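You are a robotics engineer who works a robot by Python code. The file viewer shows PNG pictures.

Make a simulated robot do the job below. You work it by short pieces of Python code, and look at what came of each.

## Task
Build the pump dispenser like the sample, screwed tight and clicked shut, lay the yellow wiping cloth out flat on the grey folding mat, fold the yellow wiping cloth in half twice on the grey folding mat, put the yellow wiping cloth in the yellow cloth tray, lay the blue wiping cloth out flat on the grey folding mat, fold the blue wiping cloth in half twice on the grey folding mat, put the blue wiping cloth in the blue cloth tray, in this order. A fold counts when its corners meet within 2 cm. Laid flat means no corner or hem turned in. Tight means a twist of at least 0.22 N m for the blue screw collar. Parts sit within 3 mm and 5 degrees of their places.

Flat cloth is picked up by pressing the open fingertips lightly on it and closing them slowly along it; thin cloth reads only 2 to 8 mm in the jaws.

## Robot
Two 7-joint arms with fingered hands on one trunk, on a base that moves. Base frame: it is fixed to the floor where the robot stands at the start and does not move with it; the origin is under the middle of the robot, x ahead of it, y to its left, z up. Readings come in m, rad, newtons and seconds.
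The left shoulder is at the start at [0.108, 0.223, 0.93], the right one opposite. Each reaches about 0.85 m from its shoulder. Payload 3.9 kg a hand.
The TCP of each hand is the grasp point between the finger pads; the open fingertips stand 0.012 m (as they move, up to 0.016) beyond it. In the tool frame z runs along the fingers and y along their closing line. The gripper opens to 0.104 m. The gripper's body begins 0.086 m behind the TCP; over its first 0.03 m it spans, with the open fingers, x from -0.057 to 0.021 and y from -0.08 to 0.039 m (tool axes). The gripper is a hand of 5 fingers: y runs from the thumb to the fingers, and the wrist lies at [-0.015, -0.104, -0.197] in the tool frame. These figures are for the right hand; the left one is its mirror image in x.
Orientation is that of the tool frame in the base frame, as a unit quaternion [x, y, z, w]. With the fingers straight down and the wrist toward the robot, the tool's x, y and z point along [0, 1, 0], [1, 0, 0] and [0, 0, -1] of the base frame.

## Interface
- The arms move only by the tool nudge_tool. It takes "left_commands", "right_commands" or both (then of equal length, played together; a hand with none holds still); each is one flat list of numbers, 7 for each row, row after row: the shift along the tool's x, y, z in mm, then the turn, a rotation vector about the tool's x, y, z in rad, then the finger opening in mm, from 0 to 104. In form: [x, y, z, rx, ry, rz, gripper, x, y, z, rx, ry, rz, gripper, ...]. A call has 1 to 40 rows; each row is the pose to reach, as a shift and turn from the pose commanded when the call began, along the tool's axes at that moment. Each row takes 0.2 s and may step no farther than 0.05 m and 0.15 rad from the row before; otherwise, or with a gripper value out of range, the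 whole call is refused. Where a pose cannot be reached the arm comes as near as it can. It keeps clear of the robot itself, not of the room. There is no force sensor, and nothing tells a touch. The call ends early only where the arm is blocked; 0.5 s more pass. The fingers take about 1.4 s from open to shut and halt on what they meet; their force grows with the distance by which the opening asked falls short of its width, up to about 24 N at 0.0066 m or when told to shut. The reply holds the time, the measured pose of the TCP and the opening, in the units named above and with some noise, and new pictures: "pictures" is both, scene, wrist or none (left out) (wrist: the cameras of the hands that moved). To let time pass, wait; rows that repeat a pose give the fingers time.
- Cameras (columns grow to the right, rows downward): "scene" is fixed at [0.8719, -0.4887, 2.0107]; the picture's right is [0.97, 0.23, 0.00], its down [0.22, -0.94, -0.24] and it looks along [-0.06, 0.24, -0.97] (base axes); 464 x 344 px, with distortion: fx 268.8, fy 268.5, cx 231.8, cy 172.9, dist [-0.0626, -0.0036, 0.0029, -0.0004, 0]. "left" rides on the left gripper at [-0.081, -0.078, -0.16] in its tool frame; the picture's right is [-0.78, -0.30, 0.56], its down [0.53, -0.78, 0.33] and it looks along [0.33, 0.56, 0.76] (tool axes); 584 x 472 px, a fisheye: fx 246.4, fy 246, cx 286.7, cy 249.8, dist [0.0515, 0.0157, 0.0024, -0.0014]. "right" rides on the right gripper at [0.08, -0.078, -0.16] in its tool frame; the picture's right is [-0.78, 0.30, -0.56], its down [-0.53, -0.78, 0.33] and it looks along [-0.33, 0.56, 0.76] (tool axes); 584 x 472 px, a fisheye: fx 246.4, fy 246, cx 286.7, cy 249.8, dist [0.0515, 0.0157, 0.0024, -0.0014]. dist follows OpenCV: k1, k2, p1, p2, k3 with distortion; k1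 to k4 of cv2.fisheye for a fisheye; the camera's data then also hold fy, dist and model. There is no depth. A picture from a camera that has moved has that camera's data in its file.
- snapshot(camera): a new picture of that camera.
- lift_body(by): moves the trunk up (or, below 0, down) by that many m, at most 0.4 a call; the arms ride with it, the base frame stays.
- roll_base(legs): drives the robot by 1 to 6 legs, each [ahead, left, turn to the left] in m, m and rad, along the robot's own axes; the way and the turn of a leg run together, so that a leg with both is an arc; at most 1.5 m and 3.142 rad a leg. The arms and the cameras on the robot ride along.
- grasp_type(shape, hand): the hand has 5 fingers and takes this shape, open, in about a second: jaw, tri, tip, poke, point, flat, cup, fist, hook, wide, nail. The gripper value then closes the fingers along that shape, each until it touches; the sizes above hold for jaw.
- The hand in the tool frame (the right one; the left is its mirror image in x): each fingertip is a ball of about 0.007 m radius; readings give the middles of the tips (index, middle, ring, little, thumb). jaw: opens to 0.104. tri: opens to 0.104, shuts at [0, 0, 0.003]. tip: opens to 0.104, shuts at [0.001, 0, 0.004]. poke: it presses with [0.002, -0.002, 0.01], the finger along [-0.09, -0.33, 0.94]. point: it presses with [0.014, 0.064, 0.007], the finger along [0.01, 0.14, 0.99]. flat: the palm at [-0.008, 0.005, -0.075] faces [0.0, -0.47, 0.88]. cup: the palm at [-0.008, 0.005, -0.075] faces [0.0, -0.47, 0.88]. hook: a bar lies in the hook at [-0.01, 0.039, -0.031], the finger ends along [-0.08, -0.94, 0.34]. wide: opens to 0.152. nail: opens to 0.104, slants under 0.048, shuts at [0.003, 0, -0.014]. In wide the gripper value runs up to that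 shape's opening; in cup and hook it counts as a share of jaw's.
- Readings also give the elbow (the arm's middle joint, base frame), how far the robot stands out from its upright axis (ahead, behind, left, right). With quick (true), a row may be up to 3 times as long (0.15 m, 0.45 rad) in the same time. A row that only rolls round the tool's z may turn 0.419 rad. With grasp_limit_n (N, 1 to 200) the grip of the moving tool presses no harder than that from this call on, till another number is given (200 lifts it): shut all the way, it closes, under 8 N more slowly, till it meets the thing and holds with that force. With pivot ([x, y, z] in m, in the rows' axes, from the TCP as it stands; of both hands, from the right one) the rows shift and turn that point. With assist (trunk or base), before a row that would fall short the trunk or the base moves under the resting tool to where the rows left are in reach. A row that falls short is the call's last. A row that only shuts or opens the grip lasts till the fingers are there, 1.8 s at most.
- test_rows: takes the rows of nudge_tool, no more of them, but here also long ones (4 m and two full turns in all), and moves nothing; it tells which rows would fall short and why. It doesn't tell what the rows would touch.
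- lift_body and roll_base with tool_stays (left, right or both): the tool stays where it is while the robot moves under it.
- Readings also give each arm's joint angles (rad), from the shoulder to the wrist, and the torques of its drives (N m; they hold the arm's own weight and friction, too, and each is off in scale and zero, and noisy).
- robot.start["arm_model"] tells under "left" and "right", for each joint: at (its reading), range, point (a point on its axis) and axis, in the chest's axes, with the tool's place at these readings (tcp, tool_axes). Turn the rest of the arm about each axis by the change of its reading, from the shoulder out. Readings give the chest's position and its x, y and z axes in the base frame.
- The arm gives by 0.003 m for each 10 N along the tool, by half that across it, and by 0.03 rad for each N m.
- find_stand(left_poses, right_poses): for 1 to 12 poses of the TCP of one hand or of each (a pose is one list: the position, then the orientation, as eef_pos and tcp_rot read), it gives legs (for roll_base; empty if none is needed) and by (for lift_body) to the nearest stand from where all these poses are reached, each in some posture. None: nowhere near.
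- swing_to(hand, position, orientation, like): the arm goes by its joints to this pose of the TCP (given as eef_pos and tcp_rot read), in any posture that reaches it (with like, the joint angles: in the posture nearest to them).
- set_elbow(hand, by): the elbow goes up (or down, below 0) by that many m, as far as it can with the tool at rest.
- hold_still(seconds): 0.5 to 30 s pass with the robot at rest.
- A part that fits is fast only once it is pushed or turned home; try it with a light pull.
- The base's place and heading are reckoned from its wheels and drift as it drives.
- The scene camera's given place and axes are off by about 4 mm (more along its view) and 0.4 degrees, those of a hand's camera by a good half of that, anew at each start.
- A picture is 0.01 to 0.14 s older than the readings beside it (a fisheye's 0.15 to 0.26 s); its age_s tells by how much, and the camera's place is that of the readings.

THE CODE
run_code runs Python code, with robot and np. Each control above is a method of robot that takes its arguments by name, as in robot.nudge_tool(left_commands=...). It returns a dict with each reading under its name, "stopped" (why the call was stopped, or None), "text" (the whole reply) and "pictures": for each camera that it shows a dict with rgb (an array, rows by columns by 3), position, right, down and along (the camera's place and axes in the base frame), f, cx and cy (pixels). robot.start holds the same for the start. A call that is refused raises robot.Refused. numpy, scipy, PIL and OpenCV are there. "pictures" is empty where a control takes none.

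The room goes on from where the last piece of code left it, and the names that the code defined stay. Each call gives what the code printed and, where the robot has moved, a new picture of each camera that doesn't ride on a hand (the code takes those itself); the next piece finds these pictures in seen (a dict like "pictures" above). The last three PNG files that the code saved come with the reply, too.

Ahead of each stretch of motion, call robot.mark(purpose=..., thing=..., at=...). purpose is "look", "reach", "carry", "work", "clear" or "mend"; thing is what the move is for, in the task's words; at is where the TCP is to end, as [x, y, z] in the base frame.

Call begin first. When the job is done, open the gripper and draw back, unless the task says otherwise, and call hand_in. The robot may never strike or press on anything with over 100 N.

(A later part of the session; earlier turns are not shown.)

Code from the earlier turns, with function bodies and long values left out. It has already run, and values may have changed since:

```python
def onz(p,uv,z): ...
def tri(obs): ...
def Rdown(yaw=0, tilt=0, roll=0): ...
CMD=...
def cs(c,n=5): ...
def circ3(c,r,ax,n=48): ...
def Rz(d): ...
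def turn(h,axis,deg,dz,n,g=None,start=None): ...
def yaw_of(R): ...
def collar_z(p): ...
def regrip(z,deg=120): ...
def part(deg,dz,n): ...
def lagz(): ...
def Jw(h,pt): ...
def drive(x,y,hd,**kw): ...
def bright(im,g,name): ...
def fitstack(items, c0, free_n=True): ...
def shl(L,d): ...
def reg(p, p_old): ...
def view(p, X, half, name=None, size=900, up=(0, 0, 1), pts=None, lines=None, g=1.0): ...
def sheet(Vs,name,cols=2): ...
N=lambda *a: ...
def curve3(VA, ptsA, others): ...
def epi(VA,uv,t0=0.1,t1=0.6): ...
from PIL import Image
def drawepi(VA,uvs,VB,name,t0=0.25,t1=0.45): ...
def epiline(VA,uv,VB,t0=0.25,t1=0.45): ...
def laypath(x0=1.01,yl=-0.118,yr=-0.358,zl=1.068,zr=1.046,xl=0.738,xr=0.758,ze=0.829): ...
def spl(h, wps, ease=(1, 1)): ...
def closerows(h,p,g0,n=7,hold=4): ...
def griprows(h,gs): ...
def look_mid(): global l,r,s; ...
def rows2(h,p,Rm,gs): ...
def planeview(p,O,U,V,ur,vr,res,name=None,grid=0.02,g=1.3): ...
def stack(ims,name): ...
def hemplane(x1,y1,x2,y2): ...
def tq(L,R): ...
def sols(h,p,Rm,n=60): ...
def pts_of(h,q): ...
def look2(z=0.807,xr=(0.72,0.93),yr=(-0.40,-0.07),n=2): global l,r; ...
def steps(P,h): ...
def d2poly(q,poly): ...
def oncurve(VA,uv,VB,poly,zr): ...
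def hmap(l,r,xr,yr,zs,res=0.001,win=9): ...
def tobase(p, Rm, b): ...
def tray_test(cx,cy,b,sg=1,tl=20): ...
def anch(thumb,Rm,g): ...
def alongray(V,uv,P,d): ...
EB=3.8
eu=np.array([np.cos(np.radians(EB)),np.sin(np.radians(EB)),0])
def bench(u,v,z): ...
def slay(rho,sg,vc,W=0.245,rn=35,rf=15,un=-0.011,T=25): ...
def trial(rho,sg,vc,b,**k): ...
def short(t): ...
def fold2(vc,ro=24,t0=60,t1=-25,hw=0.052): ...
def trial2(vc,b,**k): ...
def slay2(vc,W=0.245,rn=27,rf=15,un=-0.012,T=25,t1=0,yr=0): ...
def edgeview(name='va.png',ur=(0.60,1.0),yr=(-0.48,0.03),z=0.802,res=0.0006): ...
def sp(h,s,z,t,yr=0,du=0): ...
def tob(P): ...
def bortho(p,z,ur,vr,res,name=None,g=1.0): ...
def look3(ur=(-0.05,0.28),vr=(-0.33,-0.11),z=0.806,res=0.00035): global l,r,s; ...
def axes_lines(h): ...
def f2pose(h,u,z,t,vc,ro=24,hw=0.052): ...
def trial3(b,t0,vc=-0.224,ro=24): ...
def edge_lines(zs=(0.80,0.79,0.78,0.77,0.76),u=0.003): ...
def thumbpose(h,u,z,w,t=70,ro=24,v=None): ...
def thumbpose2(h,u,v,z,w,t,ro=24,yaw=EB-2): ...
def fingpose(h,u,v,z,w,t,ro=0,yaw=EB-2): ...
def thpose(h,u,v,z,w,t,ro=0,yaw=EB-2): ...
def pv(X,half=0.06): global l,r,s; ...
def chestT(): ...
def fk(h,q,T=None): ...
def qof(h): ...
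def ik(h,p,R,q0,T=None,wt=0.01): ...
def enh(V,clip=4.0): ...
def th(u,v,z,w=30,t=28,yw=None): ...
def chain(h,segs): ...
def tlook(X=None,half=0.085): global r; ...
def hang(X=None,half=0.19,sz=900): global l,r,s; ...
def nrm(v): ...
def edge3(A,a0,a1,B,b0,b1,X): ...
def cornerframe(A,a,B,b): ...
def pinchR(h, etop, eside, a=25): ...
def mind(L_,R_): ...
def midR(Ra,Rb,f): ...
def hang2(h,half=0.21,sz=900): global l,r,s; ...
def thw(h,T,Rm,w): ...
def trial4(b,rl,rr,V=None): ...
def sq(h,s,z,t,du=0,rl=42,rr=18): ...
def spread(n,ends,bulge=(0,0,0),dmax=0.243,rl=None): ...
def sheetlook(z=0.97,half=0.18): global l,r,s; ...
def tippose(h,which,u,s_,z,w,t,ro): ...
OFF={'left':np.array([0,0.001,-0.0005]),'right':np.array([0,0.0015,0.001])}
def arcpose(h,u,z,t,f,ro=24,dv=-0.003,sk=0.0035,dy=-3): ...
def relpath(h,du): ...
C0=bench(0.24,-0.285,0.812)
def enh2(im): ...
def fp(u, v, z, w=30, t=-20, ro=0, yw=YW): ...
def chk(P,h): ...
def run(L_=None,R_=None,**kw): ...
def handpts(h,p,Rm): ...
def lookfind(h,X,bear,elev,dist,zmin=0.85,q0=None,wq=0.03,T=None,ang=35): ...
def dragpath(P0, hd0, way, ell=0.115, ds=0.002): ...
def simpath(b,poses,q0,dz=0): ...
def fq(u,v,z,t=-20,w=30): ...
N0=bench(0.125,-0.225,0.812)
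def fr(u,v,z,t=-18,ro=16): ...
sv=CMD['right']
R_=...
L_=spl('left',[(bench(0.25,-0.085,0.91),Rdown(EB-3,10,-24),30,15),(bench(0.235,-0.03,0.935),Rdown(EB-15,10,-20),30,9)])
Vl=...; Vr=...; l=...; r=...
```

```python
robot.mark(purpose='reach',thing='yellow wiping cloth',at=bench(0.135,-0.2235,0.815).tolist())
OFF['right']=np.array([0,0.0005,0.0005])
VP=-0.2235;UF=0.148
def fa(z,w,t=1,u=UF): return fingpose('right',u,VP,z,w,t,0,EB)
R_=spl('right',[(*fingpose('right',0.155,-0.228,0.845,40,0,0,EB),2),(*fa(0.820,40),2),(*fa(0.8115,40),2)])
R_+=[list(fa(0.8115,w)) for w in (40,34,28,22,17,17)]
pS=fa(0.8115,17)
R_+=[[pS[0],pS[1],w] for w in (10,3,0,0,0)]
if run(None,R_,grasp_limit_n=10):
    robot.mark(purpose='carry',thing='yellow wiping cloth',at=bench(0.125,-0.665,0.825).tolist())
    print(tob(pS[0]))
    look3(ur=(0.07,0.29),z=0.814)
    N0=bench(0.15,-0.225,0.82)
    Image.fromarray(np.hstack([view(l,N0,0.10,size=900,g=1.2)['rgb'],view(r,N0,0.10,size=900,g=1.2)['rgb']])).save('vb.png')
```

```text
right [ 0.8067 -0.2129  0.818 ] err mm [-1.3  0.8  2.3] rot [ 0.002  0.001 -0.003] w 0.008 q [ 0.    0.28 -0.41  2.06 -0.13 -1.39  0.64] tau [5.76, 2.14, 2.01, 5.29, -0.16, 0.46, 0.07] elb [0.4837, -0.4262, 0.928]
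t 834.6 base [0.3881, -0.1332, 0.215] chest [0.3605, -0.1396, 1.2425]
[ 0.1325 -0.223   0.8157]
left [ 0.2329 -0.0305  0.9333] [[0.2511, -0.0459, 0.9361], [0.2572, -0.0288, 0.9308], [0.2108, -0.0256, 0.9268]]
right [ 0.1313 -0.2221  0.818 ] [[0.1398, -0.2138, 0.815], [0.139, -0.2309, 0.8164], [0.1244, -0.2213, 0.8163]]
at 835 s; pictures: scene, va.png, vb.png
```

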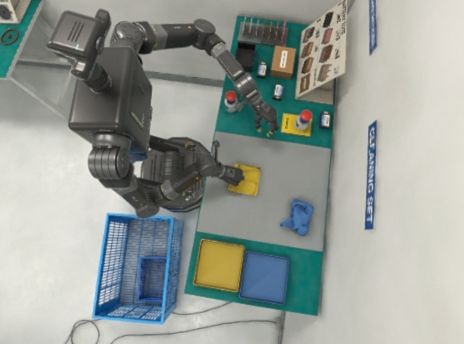

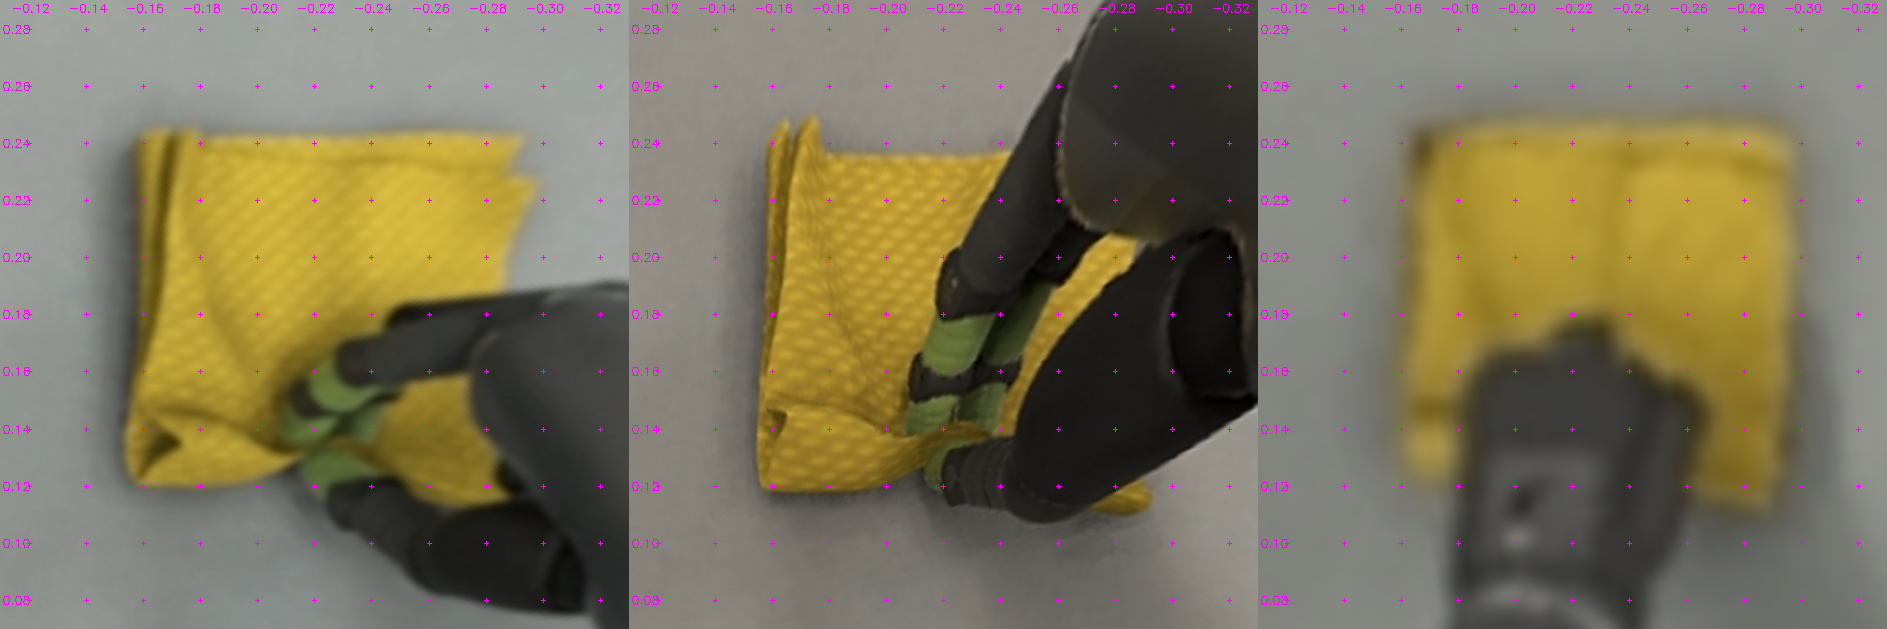

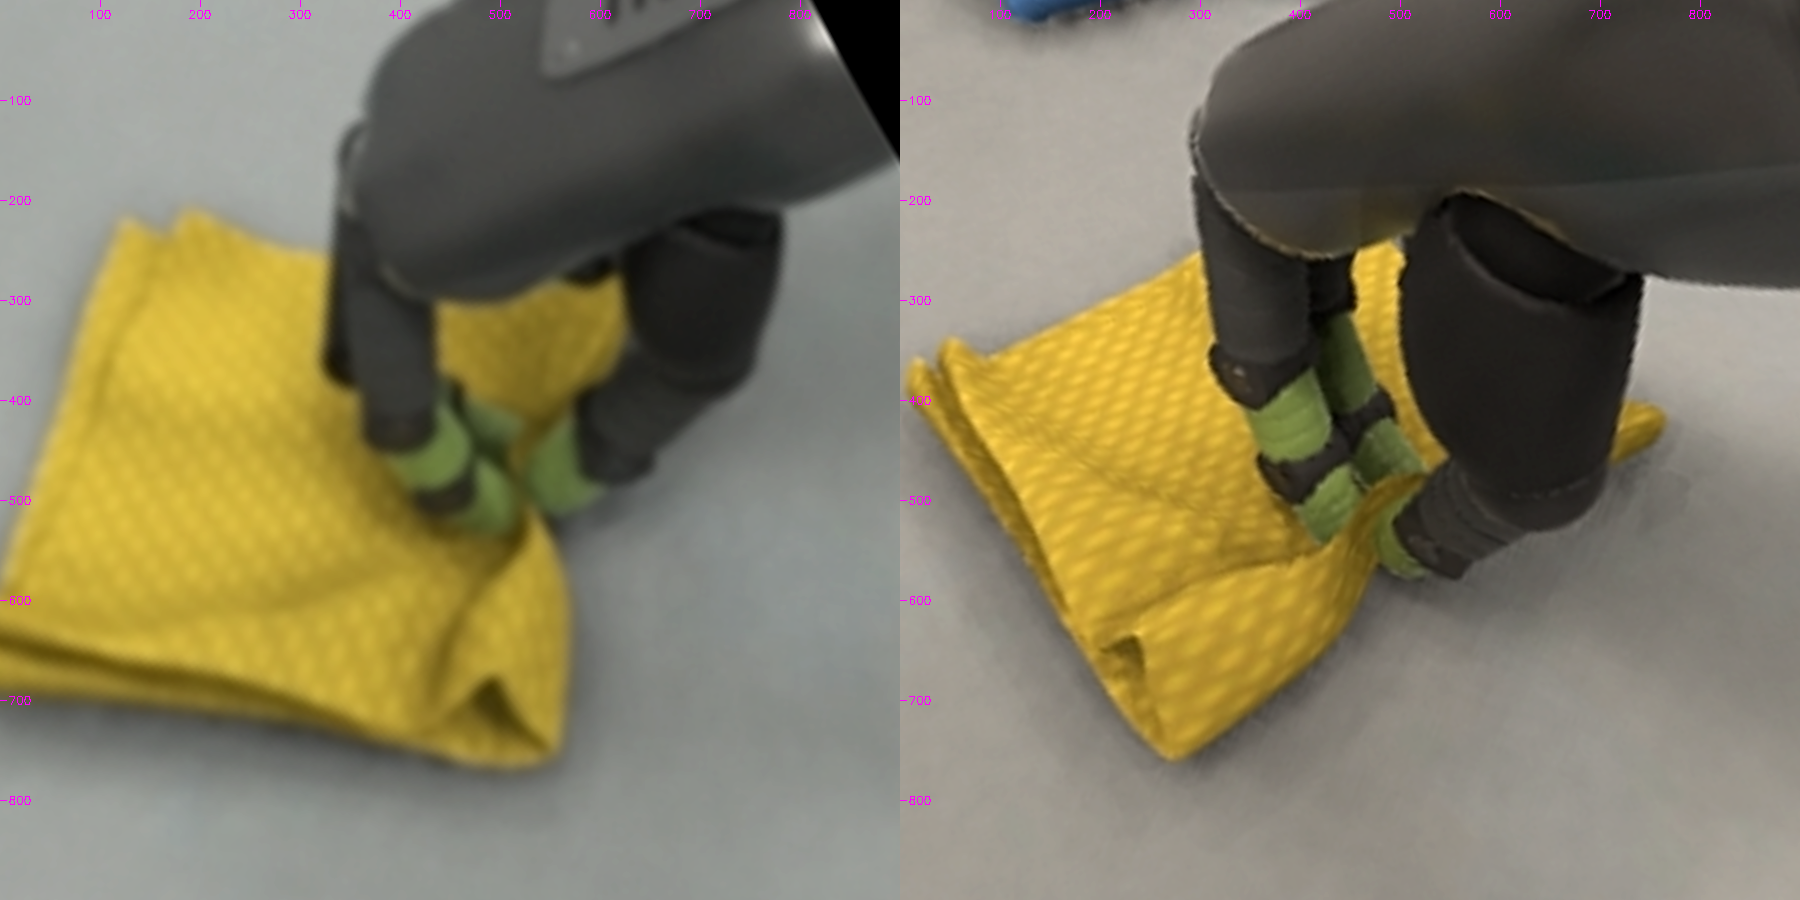

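```python
ts,P,hd=dragpath((0.1325,-0.223),0,[(0.090,-0.268),(0.079,-0.34),(0.099,-0.44),(0.120,-0.54),(0.125,-0.668)])
S=np.r_[0,np.cumsum(np.linalg.norm(np.diff(P,axis=0),axis=1))]
def dpose(s_,z,t=3,k=0.92):
    u,v,h_=[np.interp(s_,S,a) for a in (P[:,0],P[:,1],hd)];return [bench(u,v,z)+OFF['right'],Rdown(EB+k*h_,t),0]
print(S[-1],[(round(s_,2),np.round(tob(dpose(s_,0)[0])[:2],3).tolist(),round(float(np.interp(s_,S,hd)))) for s_ in np.arange(0,0.48,0.04)])
ss=np.r_[0.0005,0.002,0.006,0.013,0.023,np.arange(0.036,0.2,0.0145),0.205,0.21]
zz=np.interp(ss,[0,0.0005,0.002,0.006,0.013,0.023,0.05,0.2],[0.816,0.821,0.829,0.837,0.843,0.847,0.850,0.852])
D1=[dpose(a,b,t=min(4,1+i)) for i,(a,b) in enumerate(zip(ss,zz))]
ss2=np.r_[np.arange(0.222,S[-1],0.018),S[-1]]
D2=[dpose(a,np.interp(a,[0.21,0.28,0.35,0.41,S[-1]],[0.852,0.866,0.866,0.85,0.825]),t=np.interp(a,[0.21,0.35,S[-1]],[4,0,-3])) for a in ss2]
print(len(D1),len(D2),tq(None,D1+D2))
if run(None,D1):
    look3(ur=(0.02,0.27),vr=(-0.45,-0.20),z=0.812,res=0.0004)
    N0=bench(0.12,-0.33,0.82)
    Image.fromarray(np.hstack([view(l,N0,0.11,size=900,g=1.2)['rgb'],view(r,N0,0.11,size=900,g=1.2)['rgb']])).save('vb.png')
```

```text
0.46870439193066515 [(np.float64(0.0), [0.133, -0.223], 0), (np.float64(0.04), [0.102, -0.247], 11), (np.float64(0.08), [0.084, -0.283], 25), (np.float64(0.12), [0.079, -0.322], 41), (np.float64(0.16), [0.081, -0.362], 55), (np.float64(0.2), [0.089, -0.401], 68), (np.float64(0.24), [0.099, -0.44], 78), (np.float64(0.28), [0.109, -0.479], 86), (np.float64(0.32), [0.117, -0.518], 90), (np.float64(0.36), [0.122, -0.558], 92), (np.float64(0.4), [0.124, -0.598], 93), (np.float64(0.44), [0.125, -0.638], 92)]
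19 15 every row is in reach
right [ 0.7793 -0.4047  0.8536] err mm [-0.4 -0.5  1.1] rot [ 0.002  0.003 -0.002] w 0.0073 q [-0.3   1.35 -0.19  1.9   1.83 -0.65 -1.  ] tau [5.79, 12.11, 6.76, 2.64, 0.4, 0.54, 0.11] elb [0.5134, -0.6607, 1.1624]
t 839.3 base [0.3881, -0.1332, 0.215] chest [0.362, -0.1425, 1.2422]
left [ 0.2339 -0.0324  0.9343] [[0.2521, -0.0478, 0.937], [0.2582, -0.0307, 0.9318], [0.2118, -0.0274, 0.9278]]
right [ 0.0912 -0.4117  0.8536] [[0.0874, -0.4002, 0.851], [0.1021, -0.4098, 0.852], [0.0882, -0.4157, 0.8518]]
at 839 s; pictures: scene, va.png, vb.png
```

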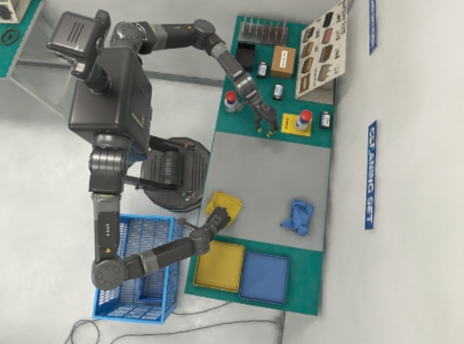

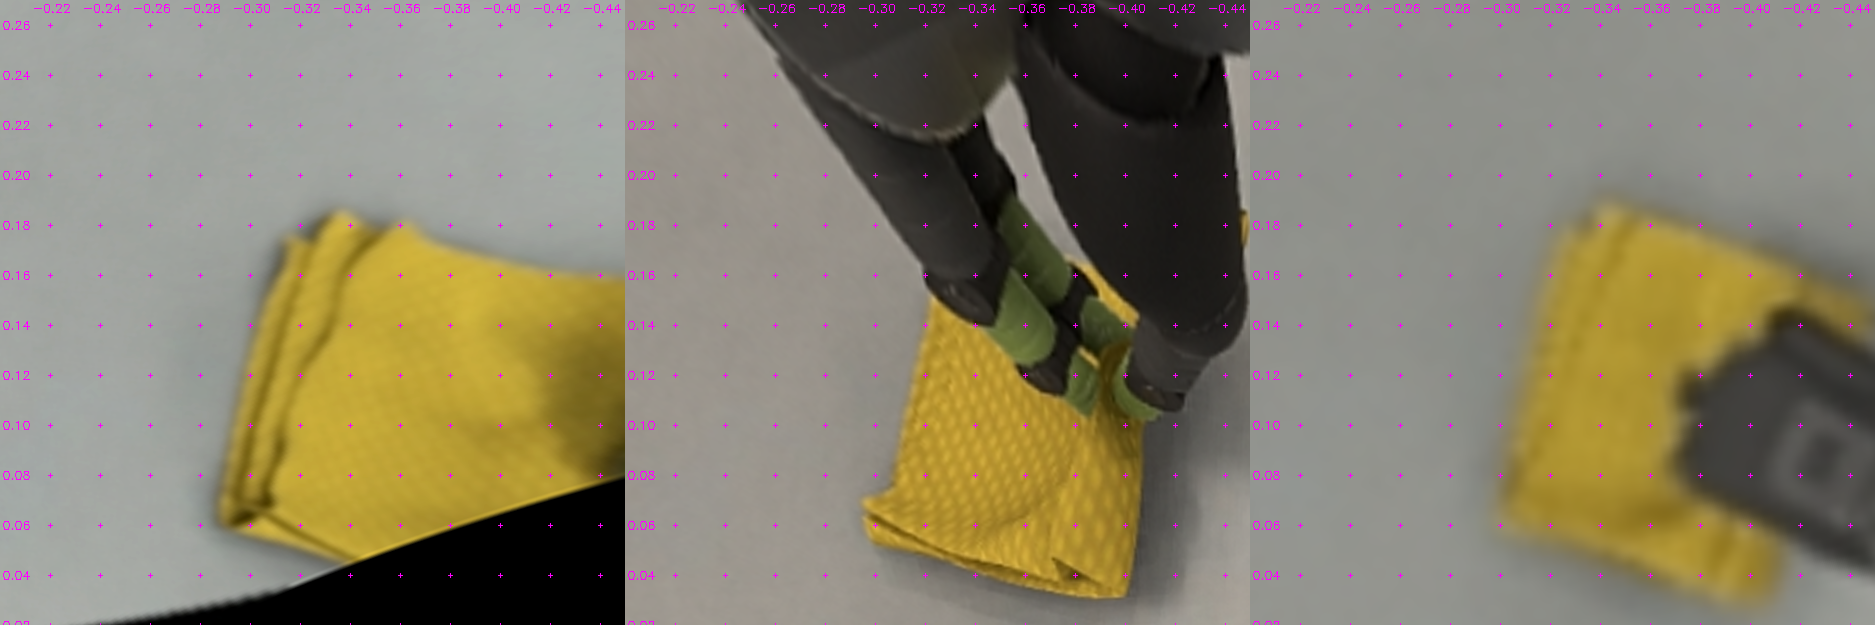

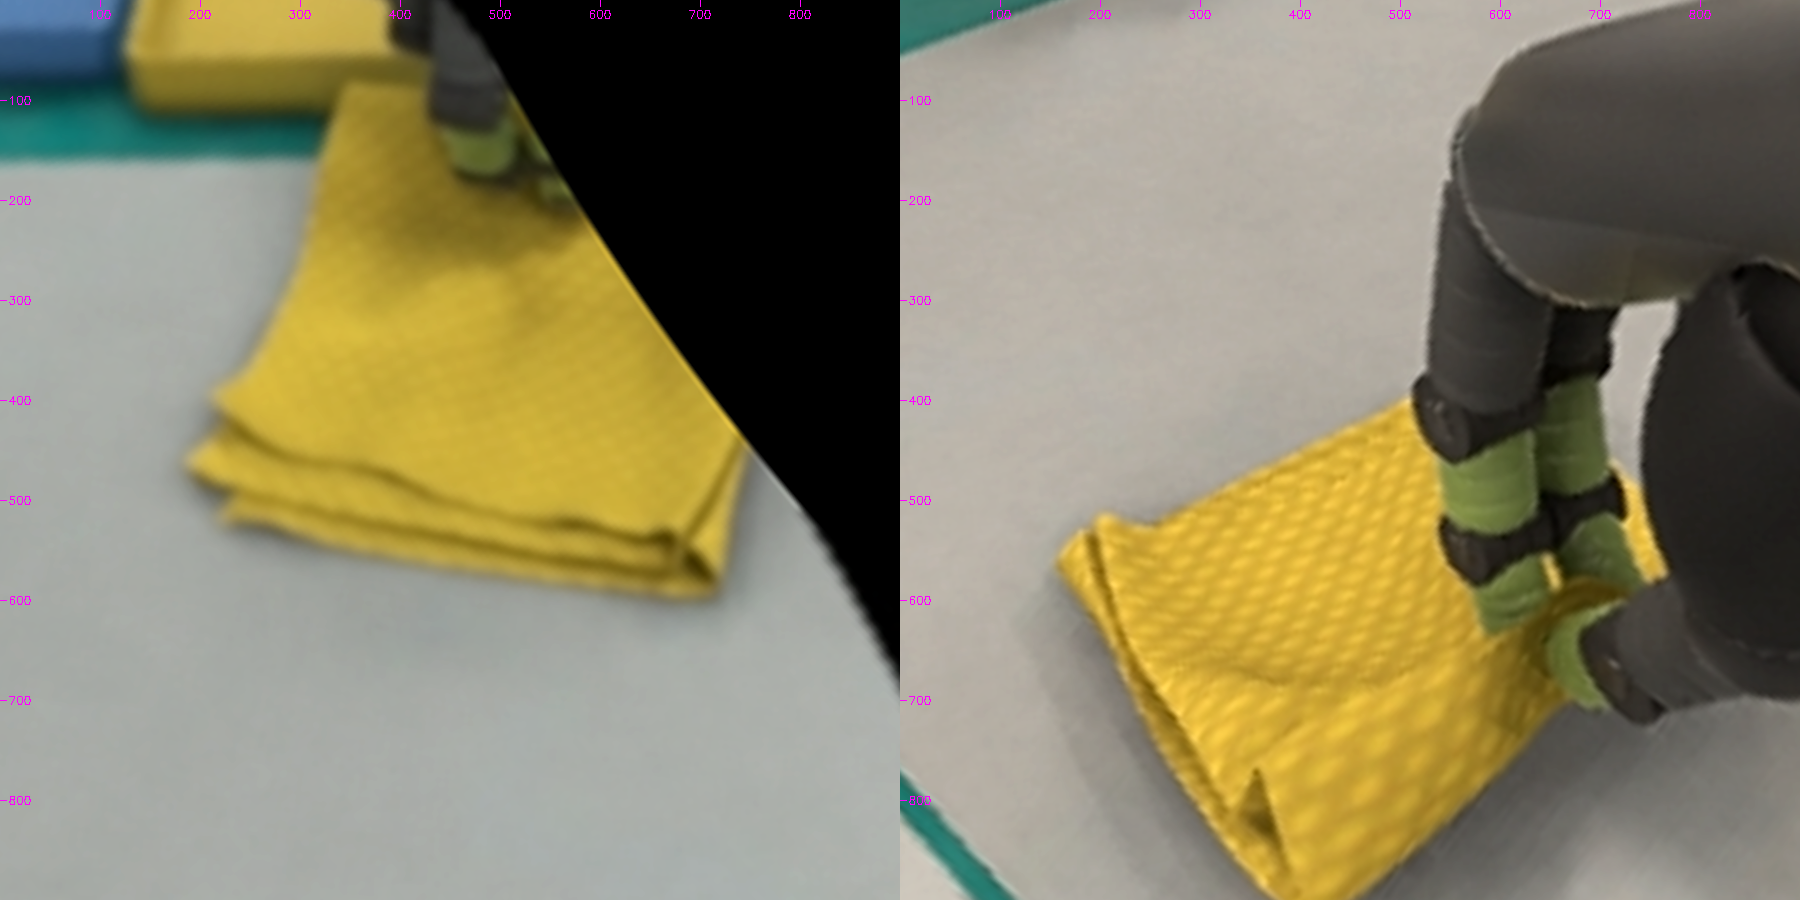

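```python
l=cs('left',12);s=cs('scene',16)
C2=bench(0.178,-0.335,0.81)
Vl=view(l,C2,0.04,size=900,g=1.25);Vs=view(s,C2,0.05,size=900,g=1.2,up=eu)
Image.fromarray(np.hstack([Vl['rgb'],Vs['rgb']])).save('vb.png')
V_=view(l,N0,0.11,size=900)
for nm,a in (('top',(212,395)),('third',(185,462)),('low',(222,518))):
    print(nm,[np.round(tob(onz(V_,a,z)),4).tolist() for z in (0.805,0.810,0.815,0.820,0.825)])
print(tob(l['position']))
```

```text
top [[0.1828, -0.3699, 0.805], [0.1819, -0.364, 0.81], [0.1809, -0.358, 0.815], [0.1799, -0.3521, 0.82], [0.179, -0.3461, 0.825]]
third [[0.1875, -0.3435, 0.805], [0.1865, -0.338, 0.81], [0.1854, -0.3325, 0.815], [0.1843, -0.327, 0.82], [0.1833, -0.3215, 0.825]]
low [[0.1764, -0.3227, 0.805], [0.1755, -0.3176, 0.81], [0.1747, -0.3125, 0.815], [0.1738, -0.3073, 0.82], [0.173, -0.3022, 0.825]]
[ 0.1262 -0.0238  1.0958]
at 839 s; pictures: vb.png
```

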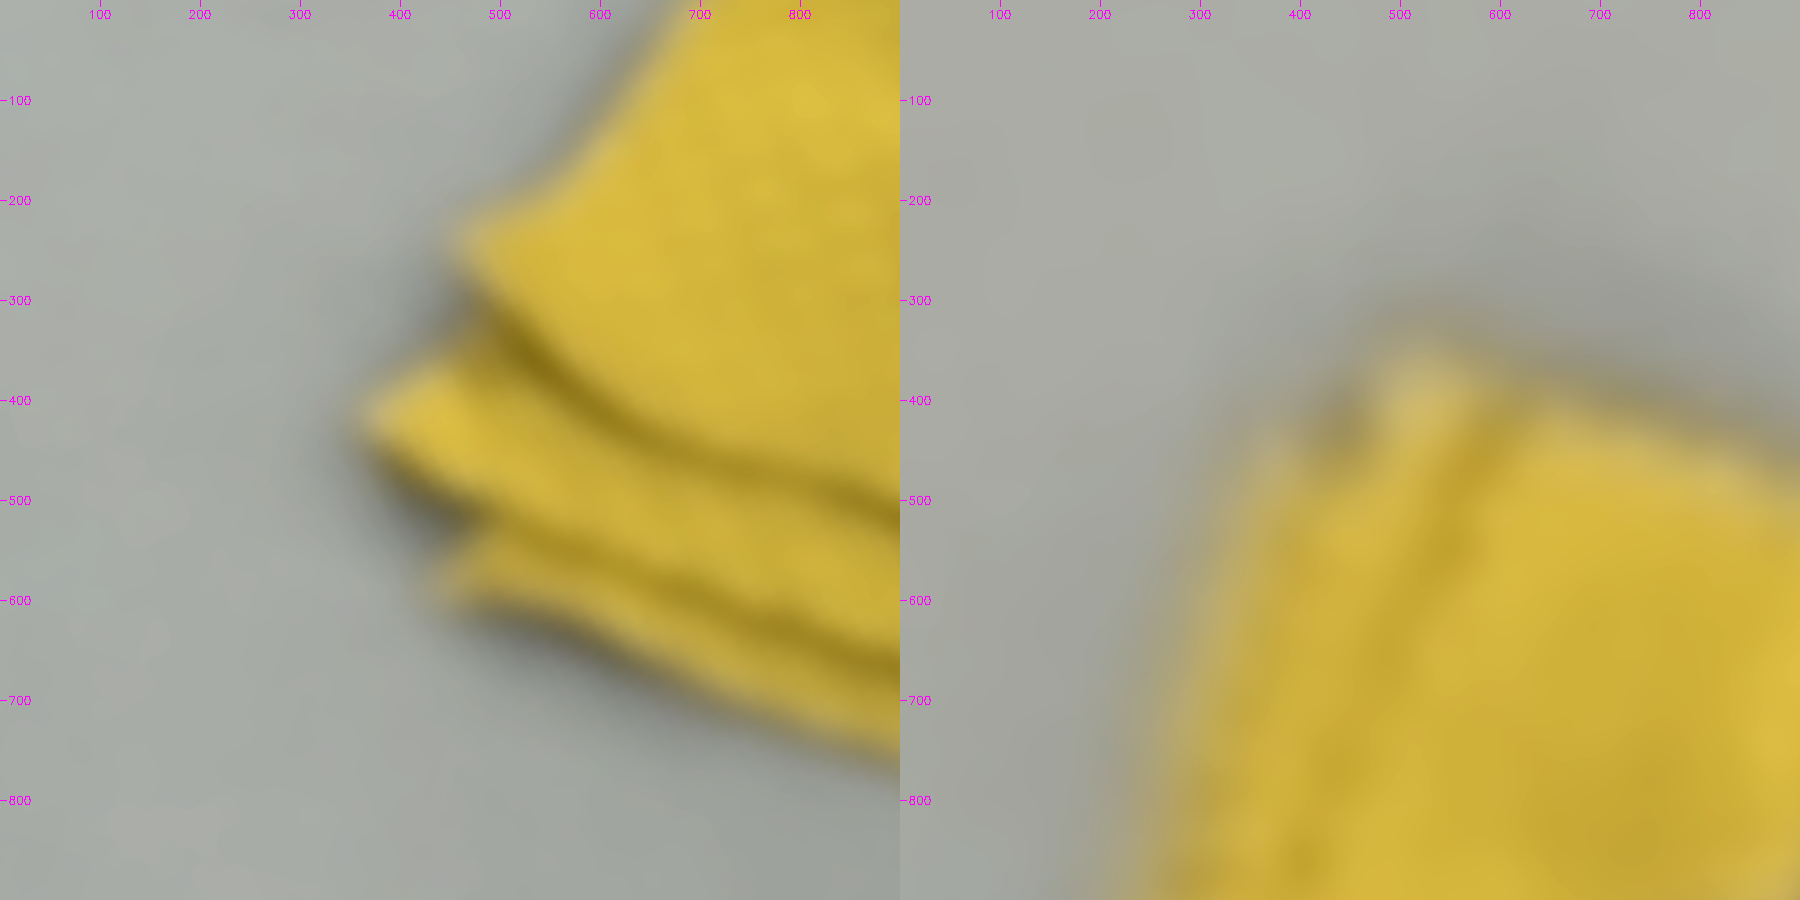

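```python
robot.mark(purpose='mend',thing='yellow wiping cloth',at=bench(0.09,-0.42,0.82).tolist())
HD=72.0;YH=EB+66
def hp(a,b,z,w,t=2,ro=0,yw=None,which=None):
    # a: along the tail direction from the origin O_, b: toward the open edge
    e1=np.array([np.cos(np.radians(HD)),np.sin(np.radians(HD))]);e2=np.array([e1[1],-e1[0]]);q_=O_+a*e1+b*e2
    Rm=Rdown(YH if yw is None else yw,t,ro);o=np.zeros(3) if which is None else np.array([-0.0025,(w/2000+0.007),0.004])
    return bench(q_[0],q_[1],z)-Rm@o+OFF['right'],Rm,w
O_=tob(CMD['right'][0]-OFF['right'])[:2];print(O_,np.degrees(np.arctan2(CMD['right'][1][1,1],CMD['right'][1][0,1]))-EB)
R_=spl('right',[(*hp(-0.008,0,0.835,0),2),(*hp(-0.011,0,0.8215,0),2)])
R_+=[list(hp(-0.011,0,0.8215,w)) for w in (12,24,26)]
sv=CMD['right'];CMD['right']=R_[-1]
R_+=spl('right',[(*hp(-0.012,0,0.845,28),2),(*hp(0.005,0.005,0.872,30,t=-8),3)]);CMD['right']=sv
if run(None,R_):
    look3(ur=(0.01,0.22),vr=(-0.49,-0.27),z=0.812,res=0.00036)
    N0=bench(0.12,-0.36,0.81)
    Vl=view(l,N0,0.10,size=900,g=1.2);Vr=view(r,N0,0.10,size=900,g=1.2)
    Image.fromarray(np.hstack([Vl['rgb'],Vr['rgb']])).save('vb.png')
```

```text
[ 0.0916 -0.4117] 64.99695255140925
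right [ 0.7866 -0.3998  0.8722] err mm [ 0.8  0.8 -0.3] rot [ 0.001 -0.001 -0.002] w 0.0303 q [ 0.02  1.29 -0.35  1.96  1.48 -0.96 -0.64] tau [6.39, 11.45, 6.92, 2.63, 0.39, 0.58, 0.07] elb [0.5329, -0.6498, 1.1488]
t 842.9 base [0.3881, -0.1332, 0.215] chest [0.3625, -0.1421, 1.2422]
left [ 0.2343 -0.0322  0.9341] [[0.2525, -0.0476, 0.9368], [0.2586, -0.0304, 0.9316], [0.2122, -0.0273, 0.9276]]
right [ 0.0988 -0.4072  0.8722] [[0.0993, -0.3852, 0.8658], [0.1146, -0.3917, 0.8659], [0.0893, -0.4281, 0.8726]]
at 843 s; pictures: scene, va.png, vb.png
```

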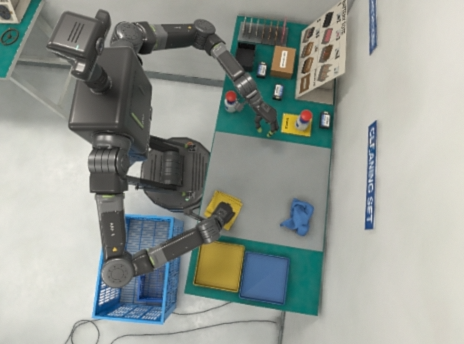

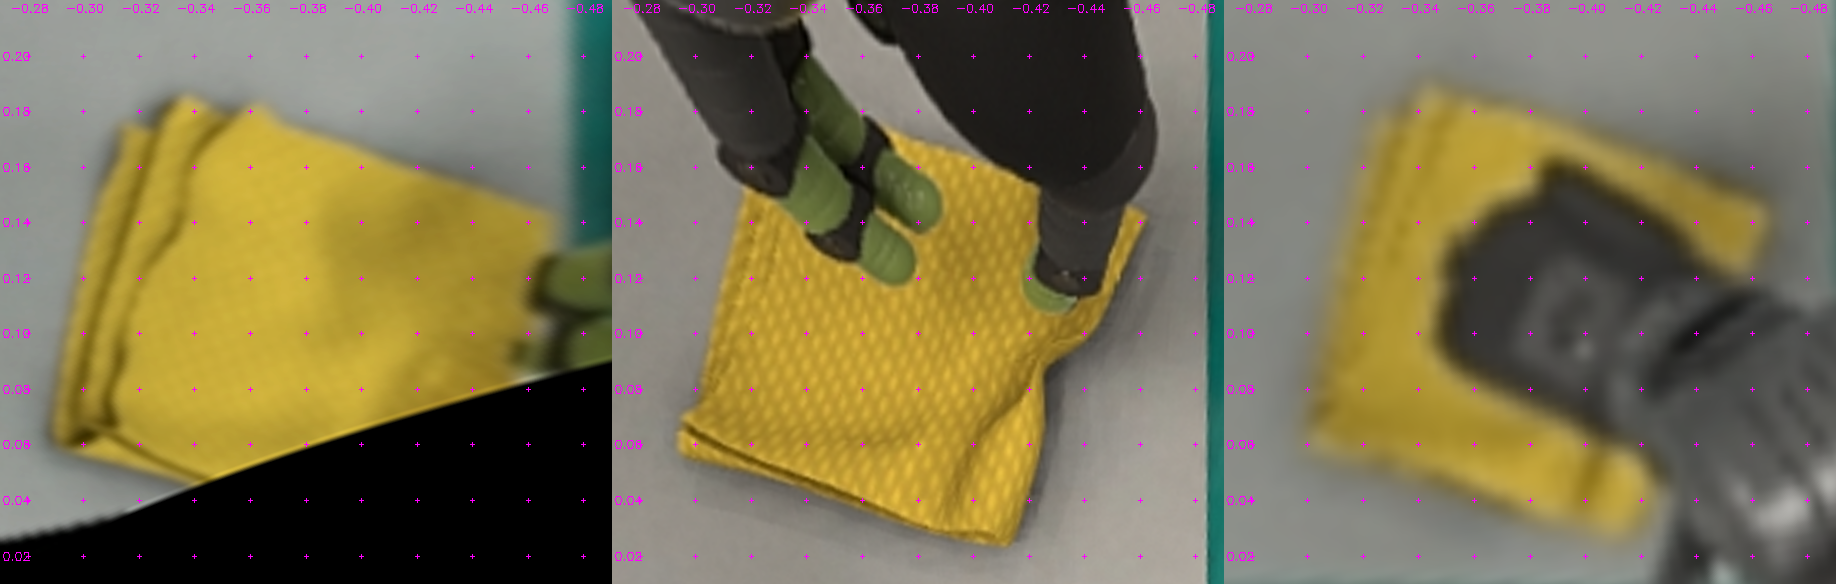

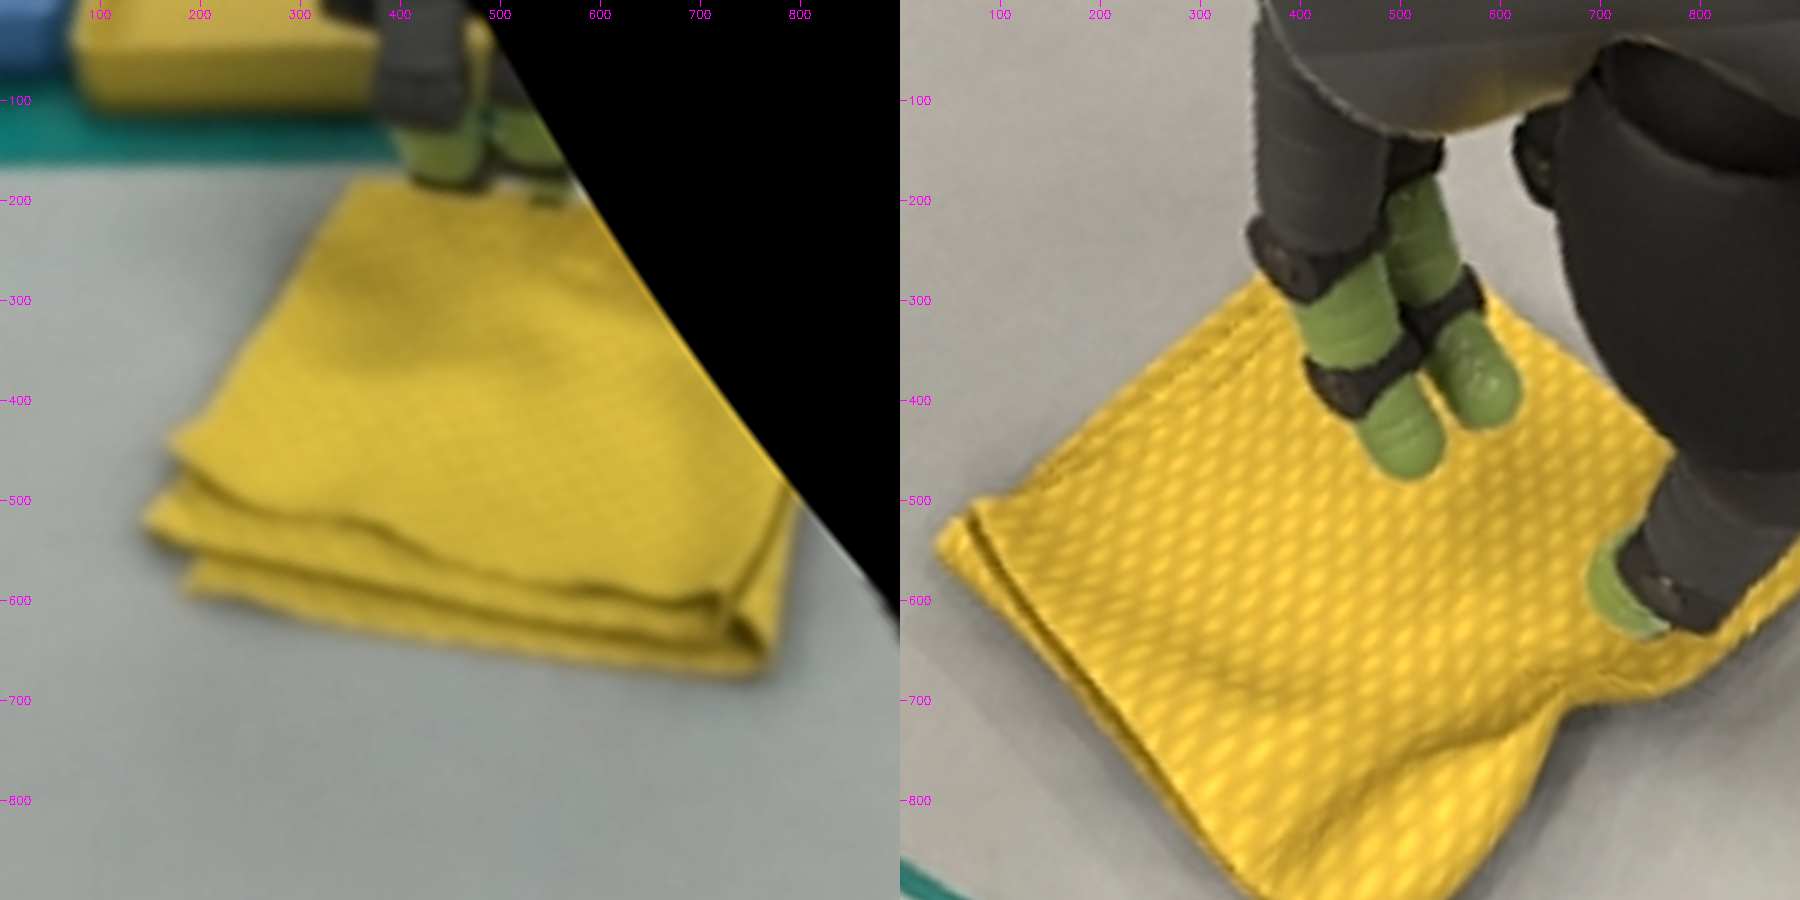

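```python
robot.mark(purpose='mend',thing='yellow wiping cloth',at=bench(0.15,-0.35,0.825).tolist())
def hf(a,b,z,t=-16,w=30): return hp(a,b,z,w,t=t,which='f')
R_=spl('right',[(*hf(0.058,0.034,0.842,t=-14),3),(*hf(0.067,0.042,0.821),2),(*hf(0.068,0.042,0.8135),2)])
R_+=[list(hf(0.068+0.027*f,0.042-0.006*f,0.8135)) for f in (0.05,0.25,0.5,0.75,0.95,1,1)]
R_+=[list(hf(0.095,0.036,0.822)),list(hf(0.094,0.035,0.838))]
sv=CMD['right'];CMD['right']=R_[-1]
R_+=spl('right',[(*hf(0.06,0.02,0.862,t=-10),2),(*hf(0.01,0.002,0.858,t=-3),3)],ease=(0,1));CMD['right']=sv
if run(None,R_):
    look3(ur=(0.01,0.22),vr=(-0.49,-0.27),z=0.812,res=0.00036)
    l=cs('left',8)
    Vl=view(l,N0,0.10,size=900,g=1.2);Vr=view(r,N0,0.10,size=900,g=1.2)
    Image.fromarray(np.hstack([Vl['rgb'],Vr['rgb']])).save('vb.png')
```

```text
right [ 0.774 -0.415  0.864] err mm [-0.2 -0.4  0.4] rot [ 0.001 -0.001  0.001] w 0.0304 q [-0.23  1.41 -0.24  1.95  1.69 -0.73 -0.83] tau [6.52, 11.99, 6.89, 1.9, 0.42, 0.48, 0.04] elb [0.5228, -0.6645, 1.1858]
t 847.5 base [0.3881, -0.1332, 0.215] chest [0.3618, -0.1425, 1.2422]
left [ 0.2338 -0.0325  0.9344] [[0.252, -0.0478, 0.9372], [0.2581, -0.0307, 0.9319], [0.2116, -0.0276, 0.9279]]
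right [ 0.0852 -0.4216  0.864 ] [[0.0858, -0.3991, 0.8594], [0.1011, -0.4055, 0.8595], [0.0758, -0.4424, 0.8624]]
at 848 s; pictures: scene, va.png, vb.png
```

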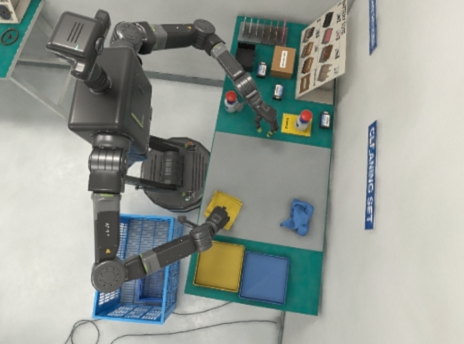

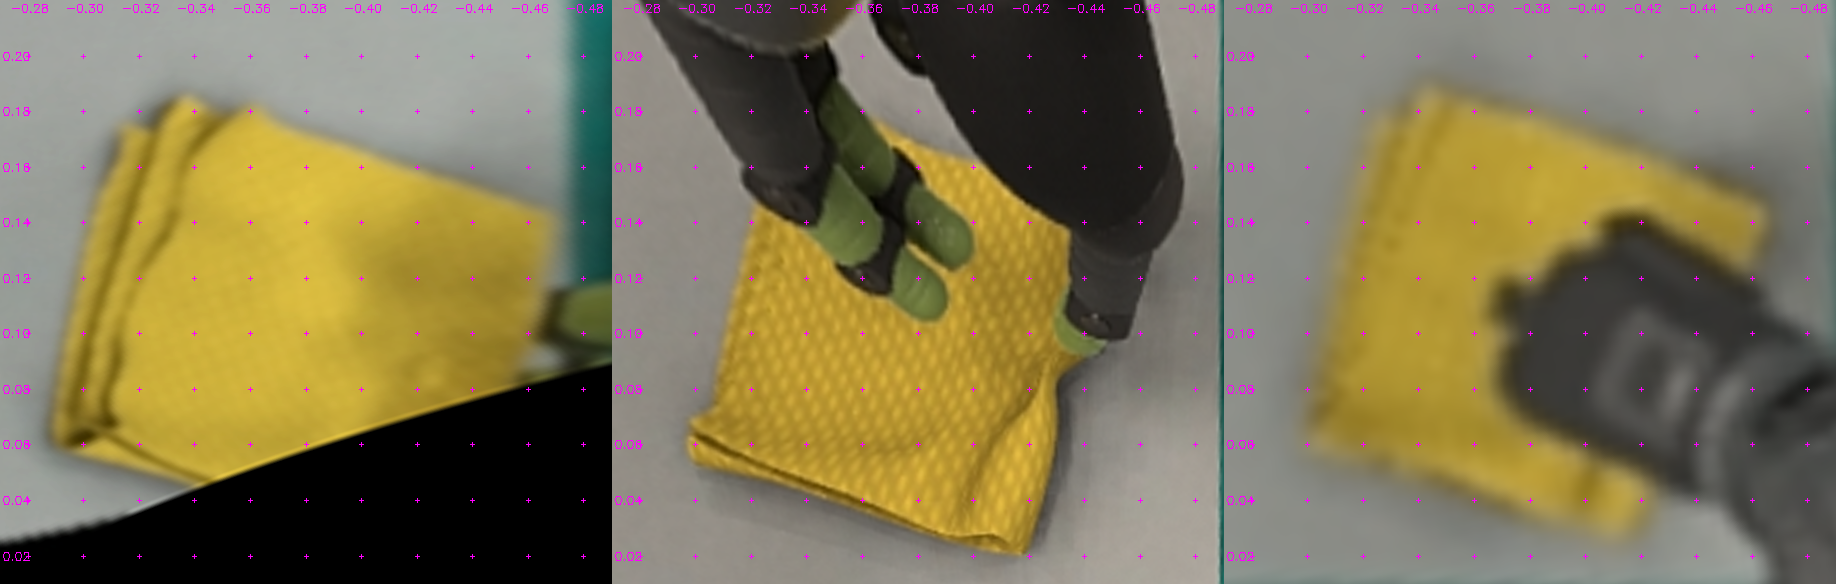

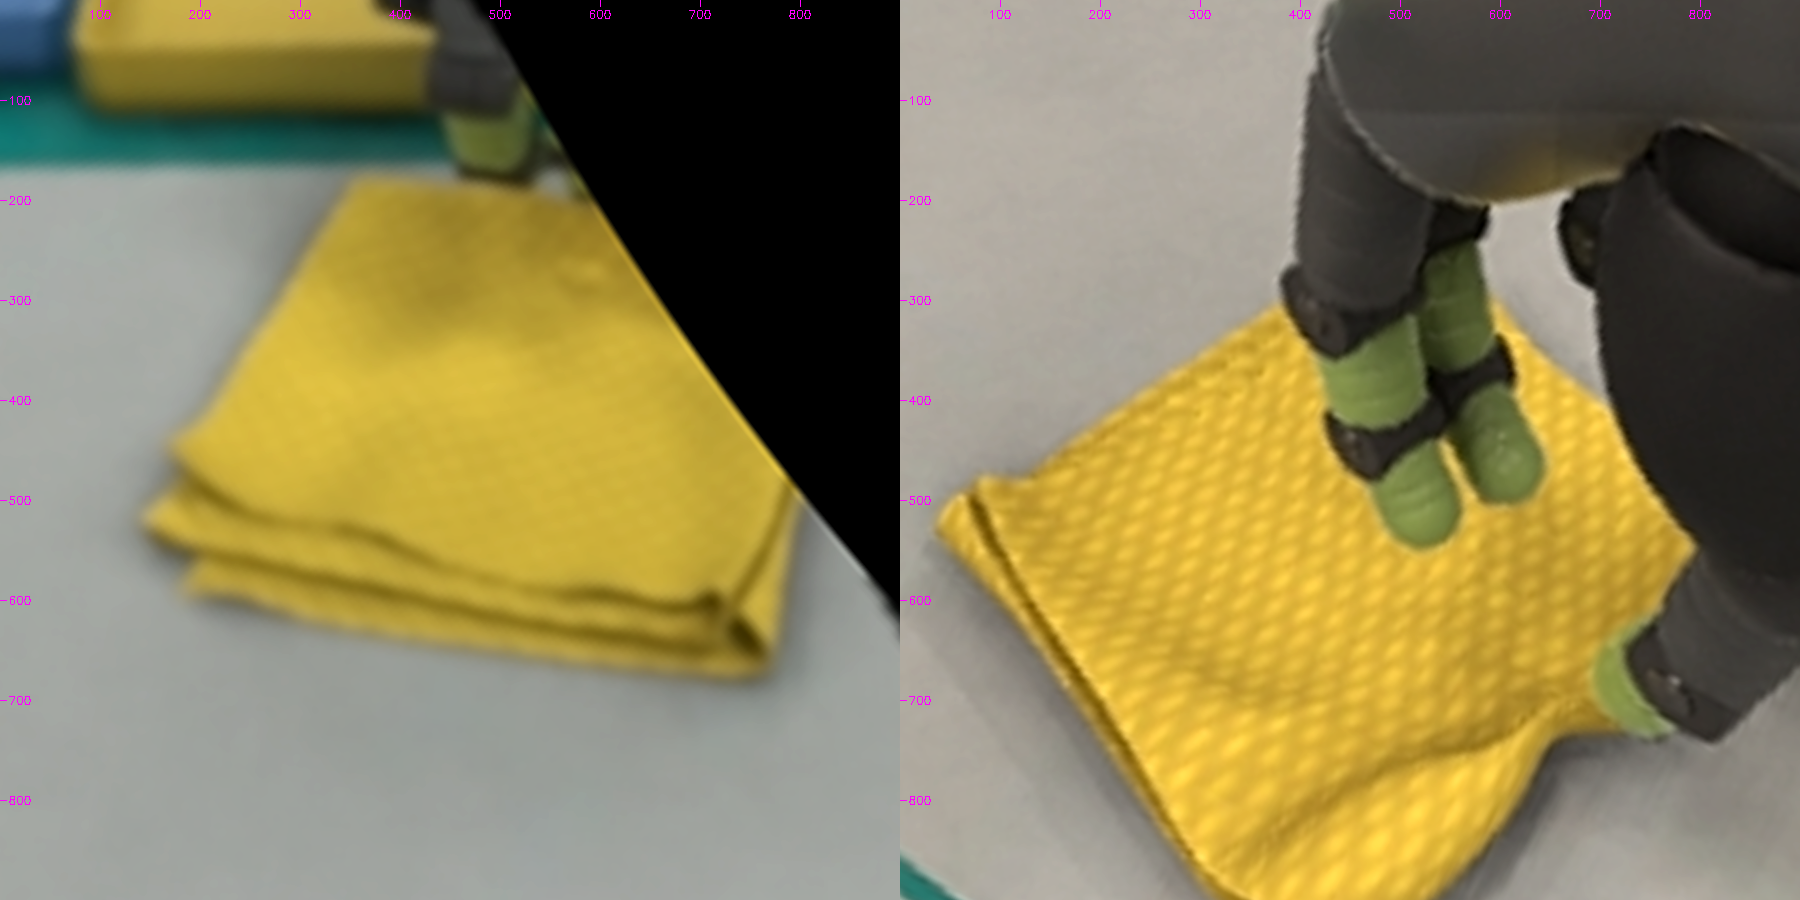

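```python
ZD=0.8103
R_=spl('right',[(*hf(0.052,0.031,0.842,t=-13),3),(*hf(0.067,0.042,0.820),2),(*hf(0.068,0.042,ZD),2)])
R_+=[list(hf(0.068+0.025*f,0.042-0.0055*f,ZD)) for f in (0.0,0.2,0.45,0.7,0.92,1)]
if run(None,R_):
    look3(ur=(0.01,0.22),vr=(-0.49,-0.27),z=0.808,res=0.00036)
    l=cs('left',8)
    Vl=view(l,N0,0.10,size=900,g=1.2);Vr=view(r,N0,0.10,size=900,g=1.2)
    Image.fromarray(np.hstack([Vl['rgb'],Vr['rgb']])).save('vb.png')
```

```text
right [ 0.8282 -0.3404  0.8219] err mm [-0.4  0.6  1.2] rot [ 0.     0.001 -0.003] w 0.0303 q [ 0.37  0.91 -0.59  1.76  1.13 -1.24 -0.52] tau [8.25, 7.94, 5.65, 3.9, 0.2, 0.73, 0.11] elb [0.5896, -0.5773, 1.0522]
t 850.6 base [0.3881, -0.1333, 0.215] chest [0.362, -0.1412, 1.2427]
left [ 0.234  -0.0323  0.9343] [[0.2522, -0.0477, 0.9371], [0.2583, -0.0305, 0.9318], [0.2119, -0.0274, 0.9278]]
right [ 0.1443 -0.3507  0.8219] [[0.1445, -0.3297, 0.8118], [0.1596, -0.3362, 0.8128], [0.1348, -0.3714, 0.8255]]
at 851 s; pictures: scene, va.png, vb.png
```

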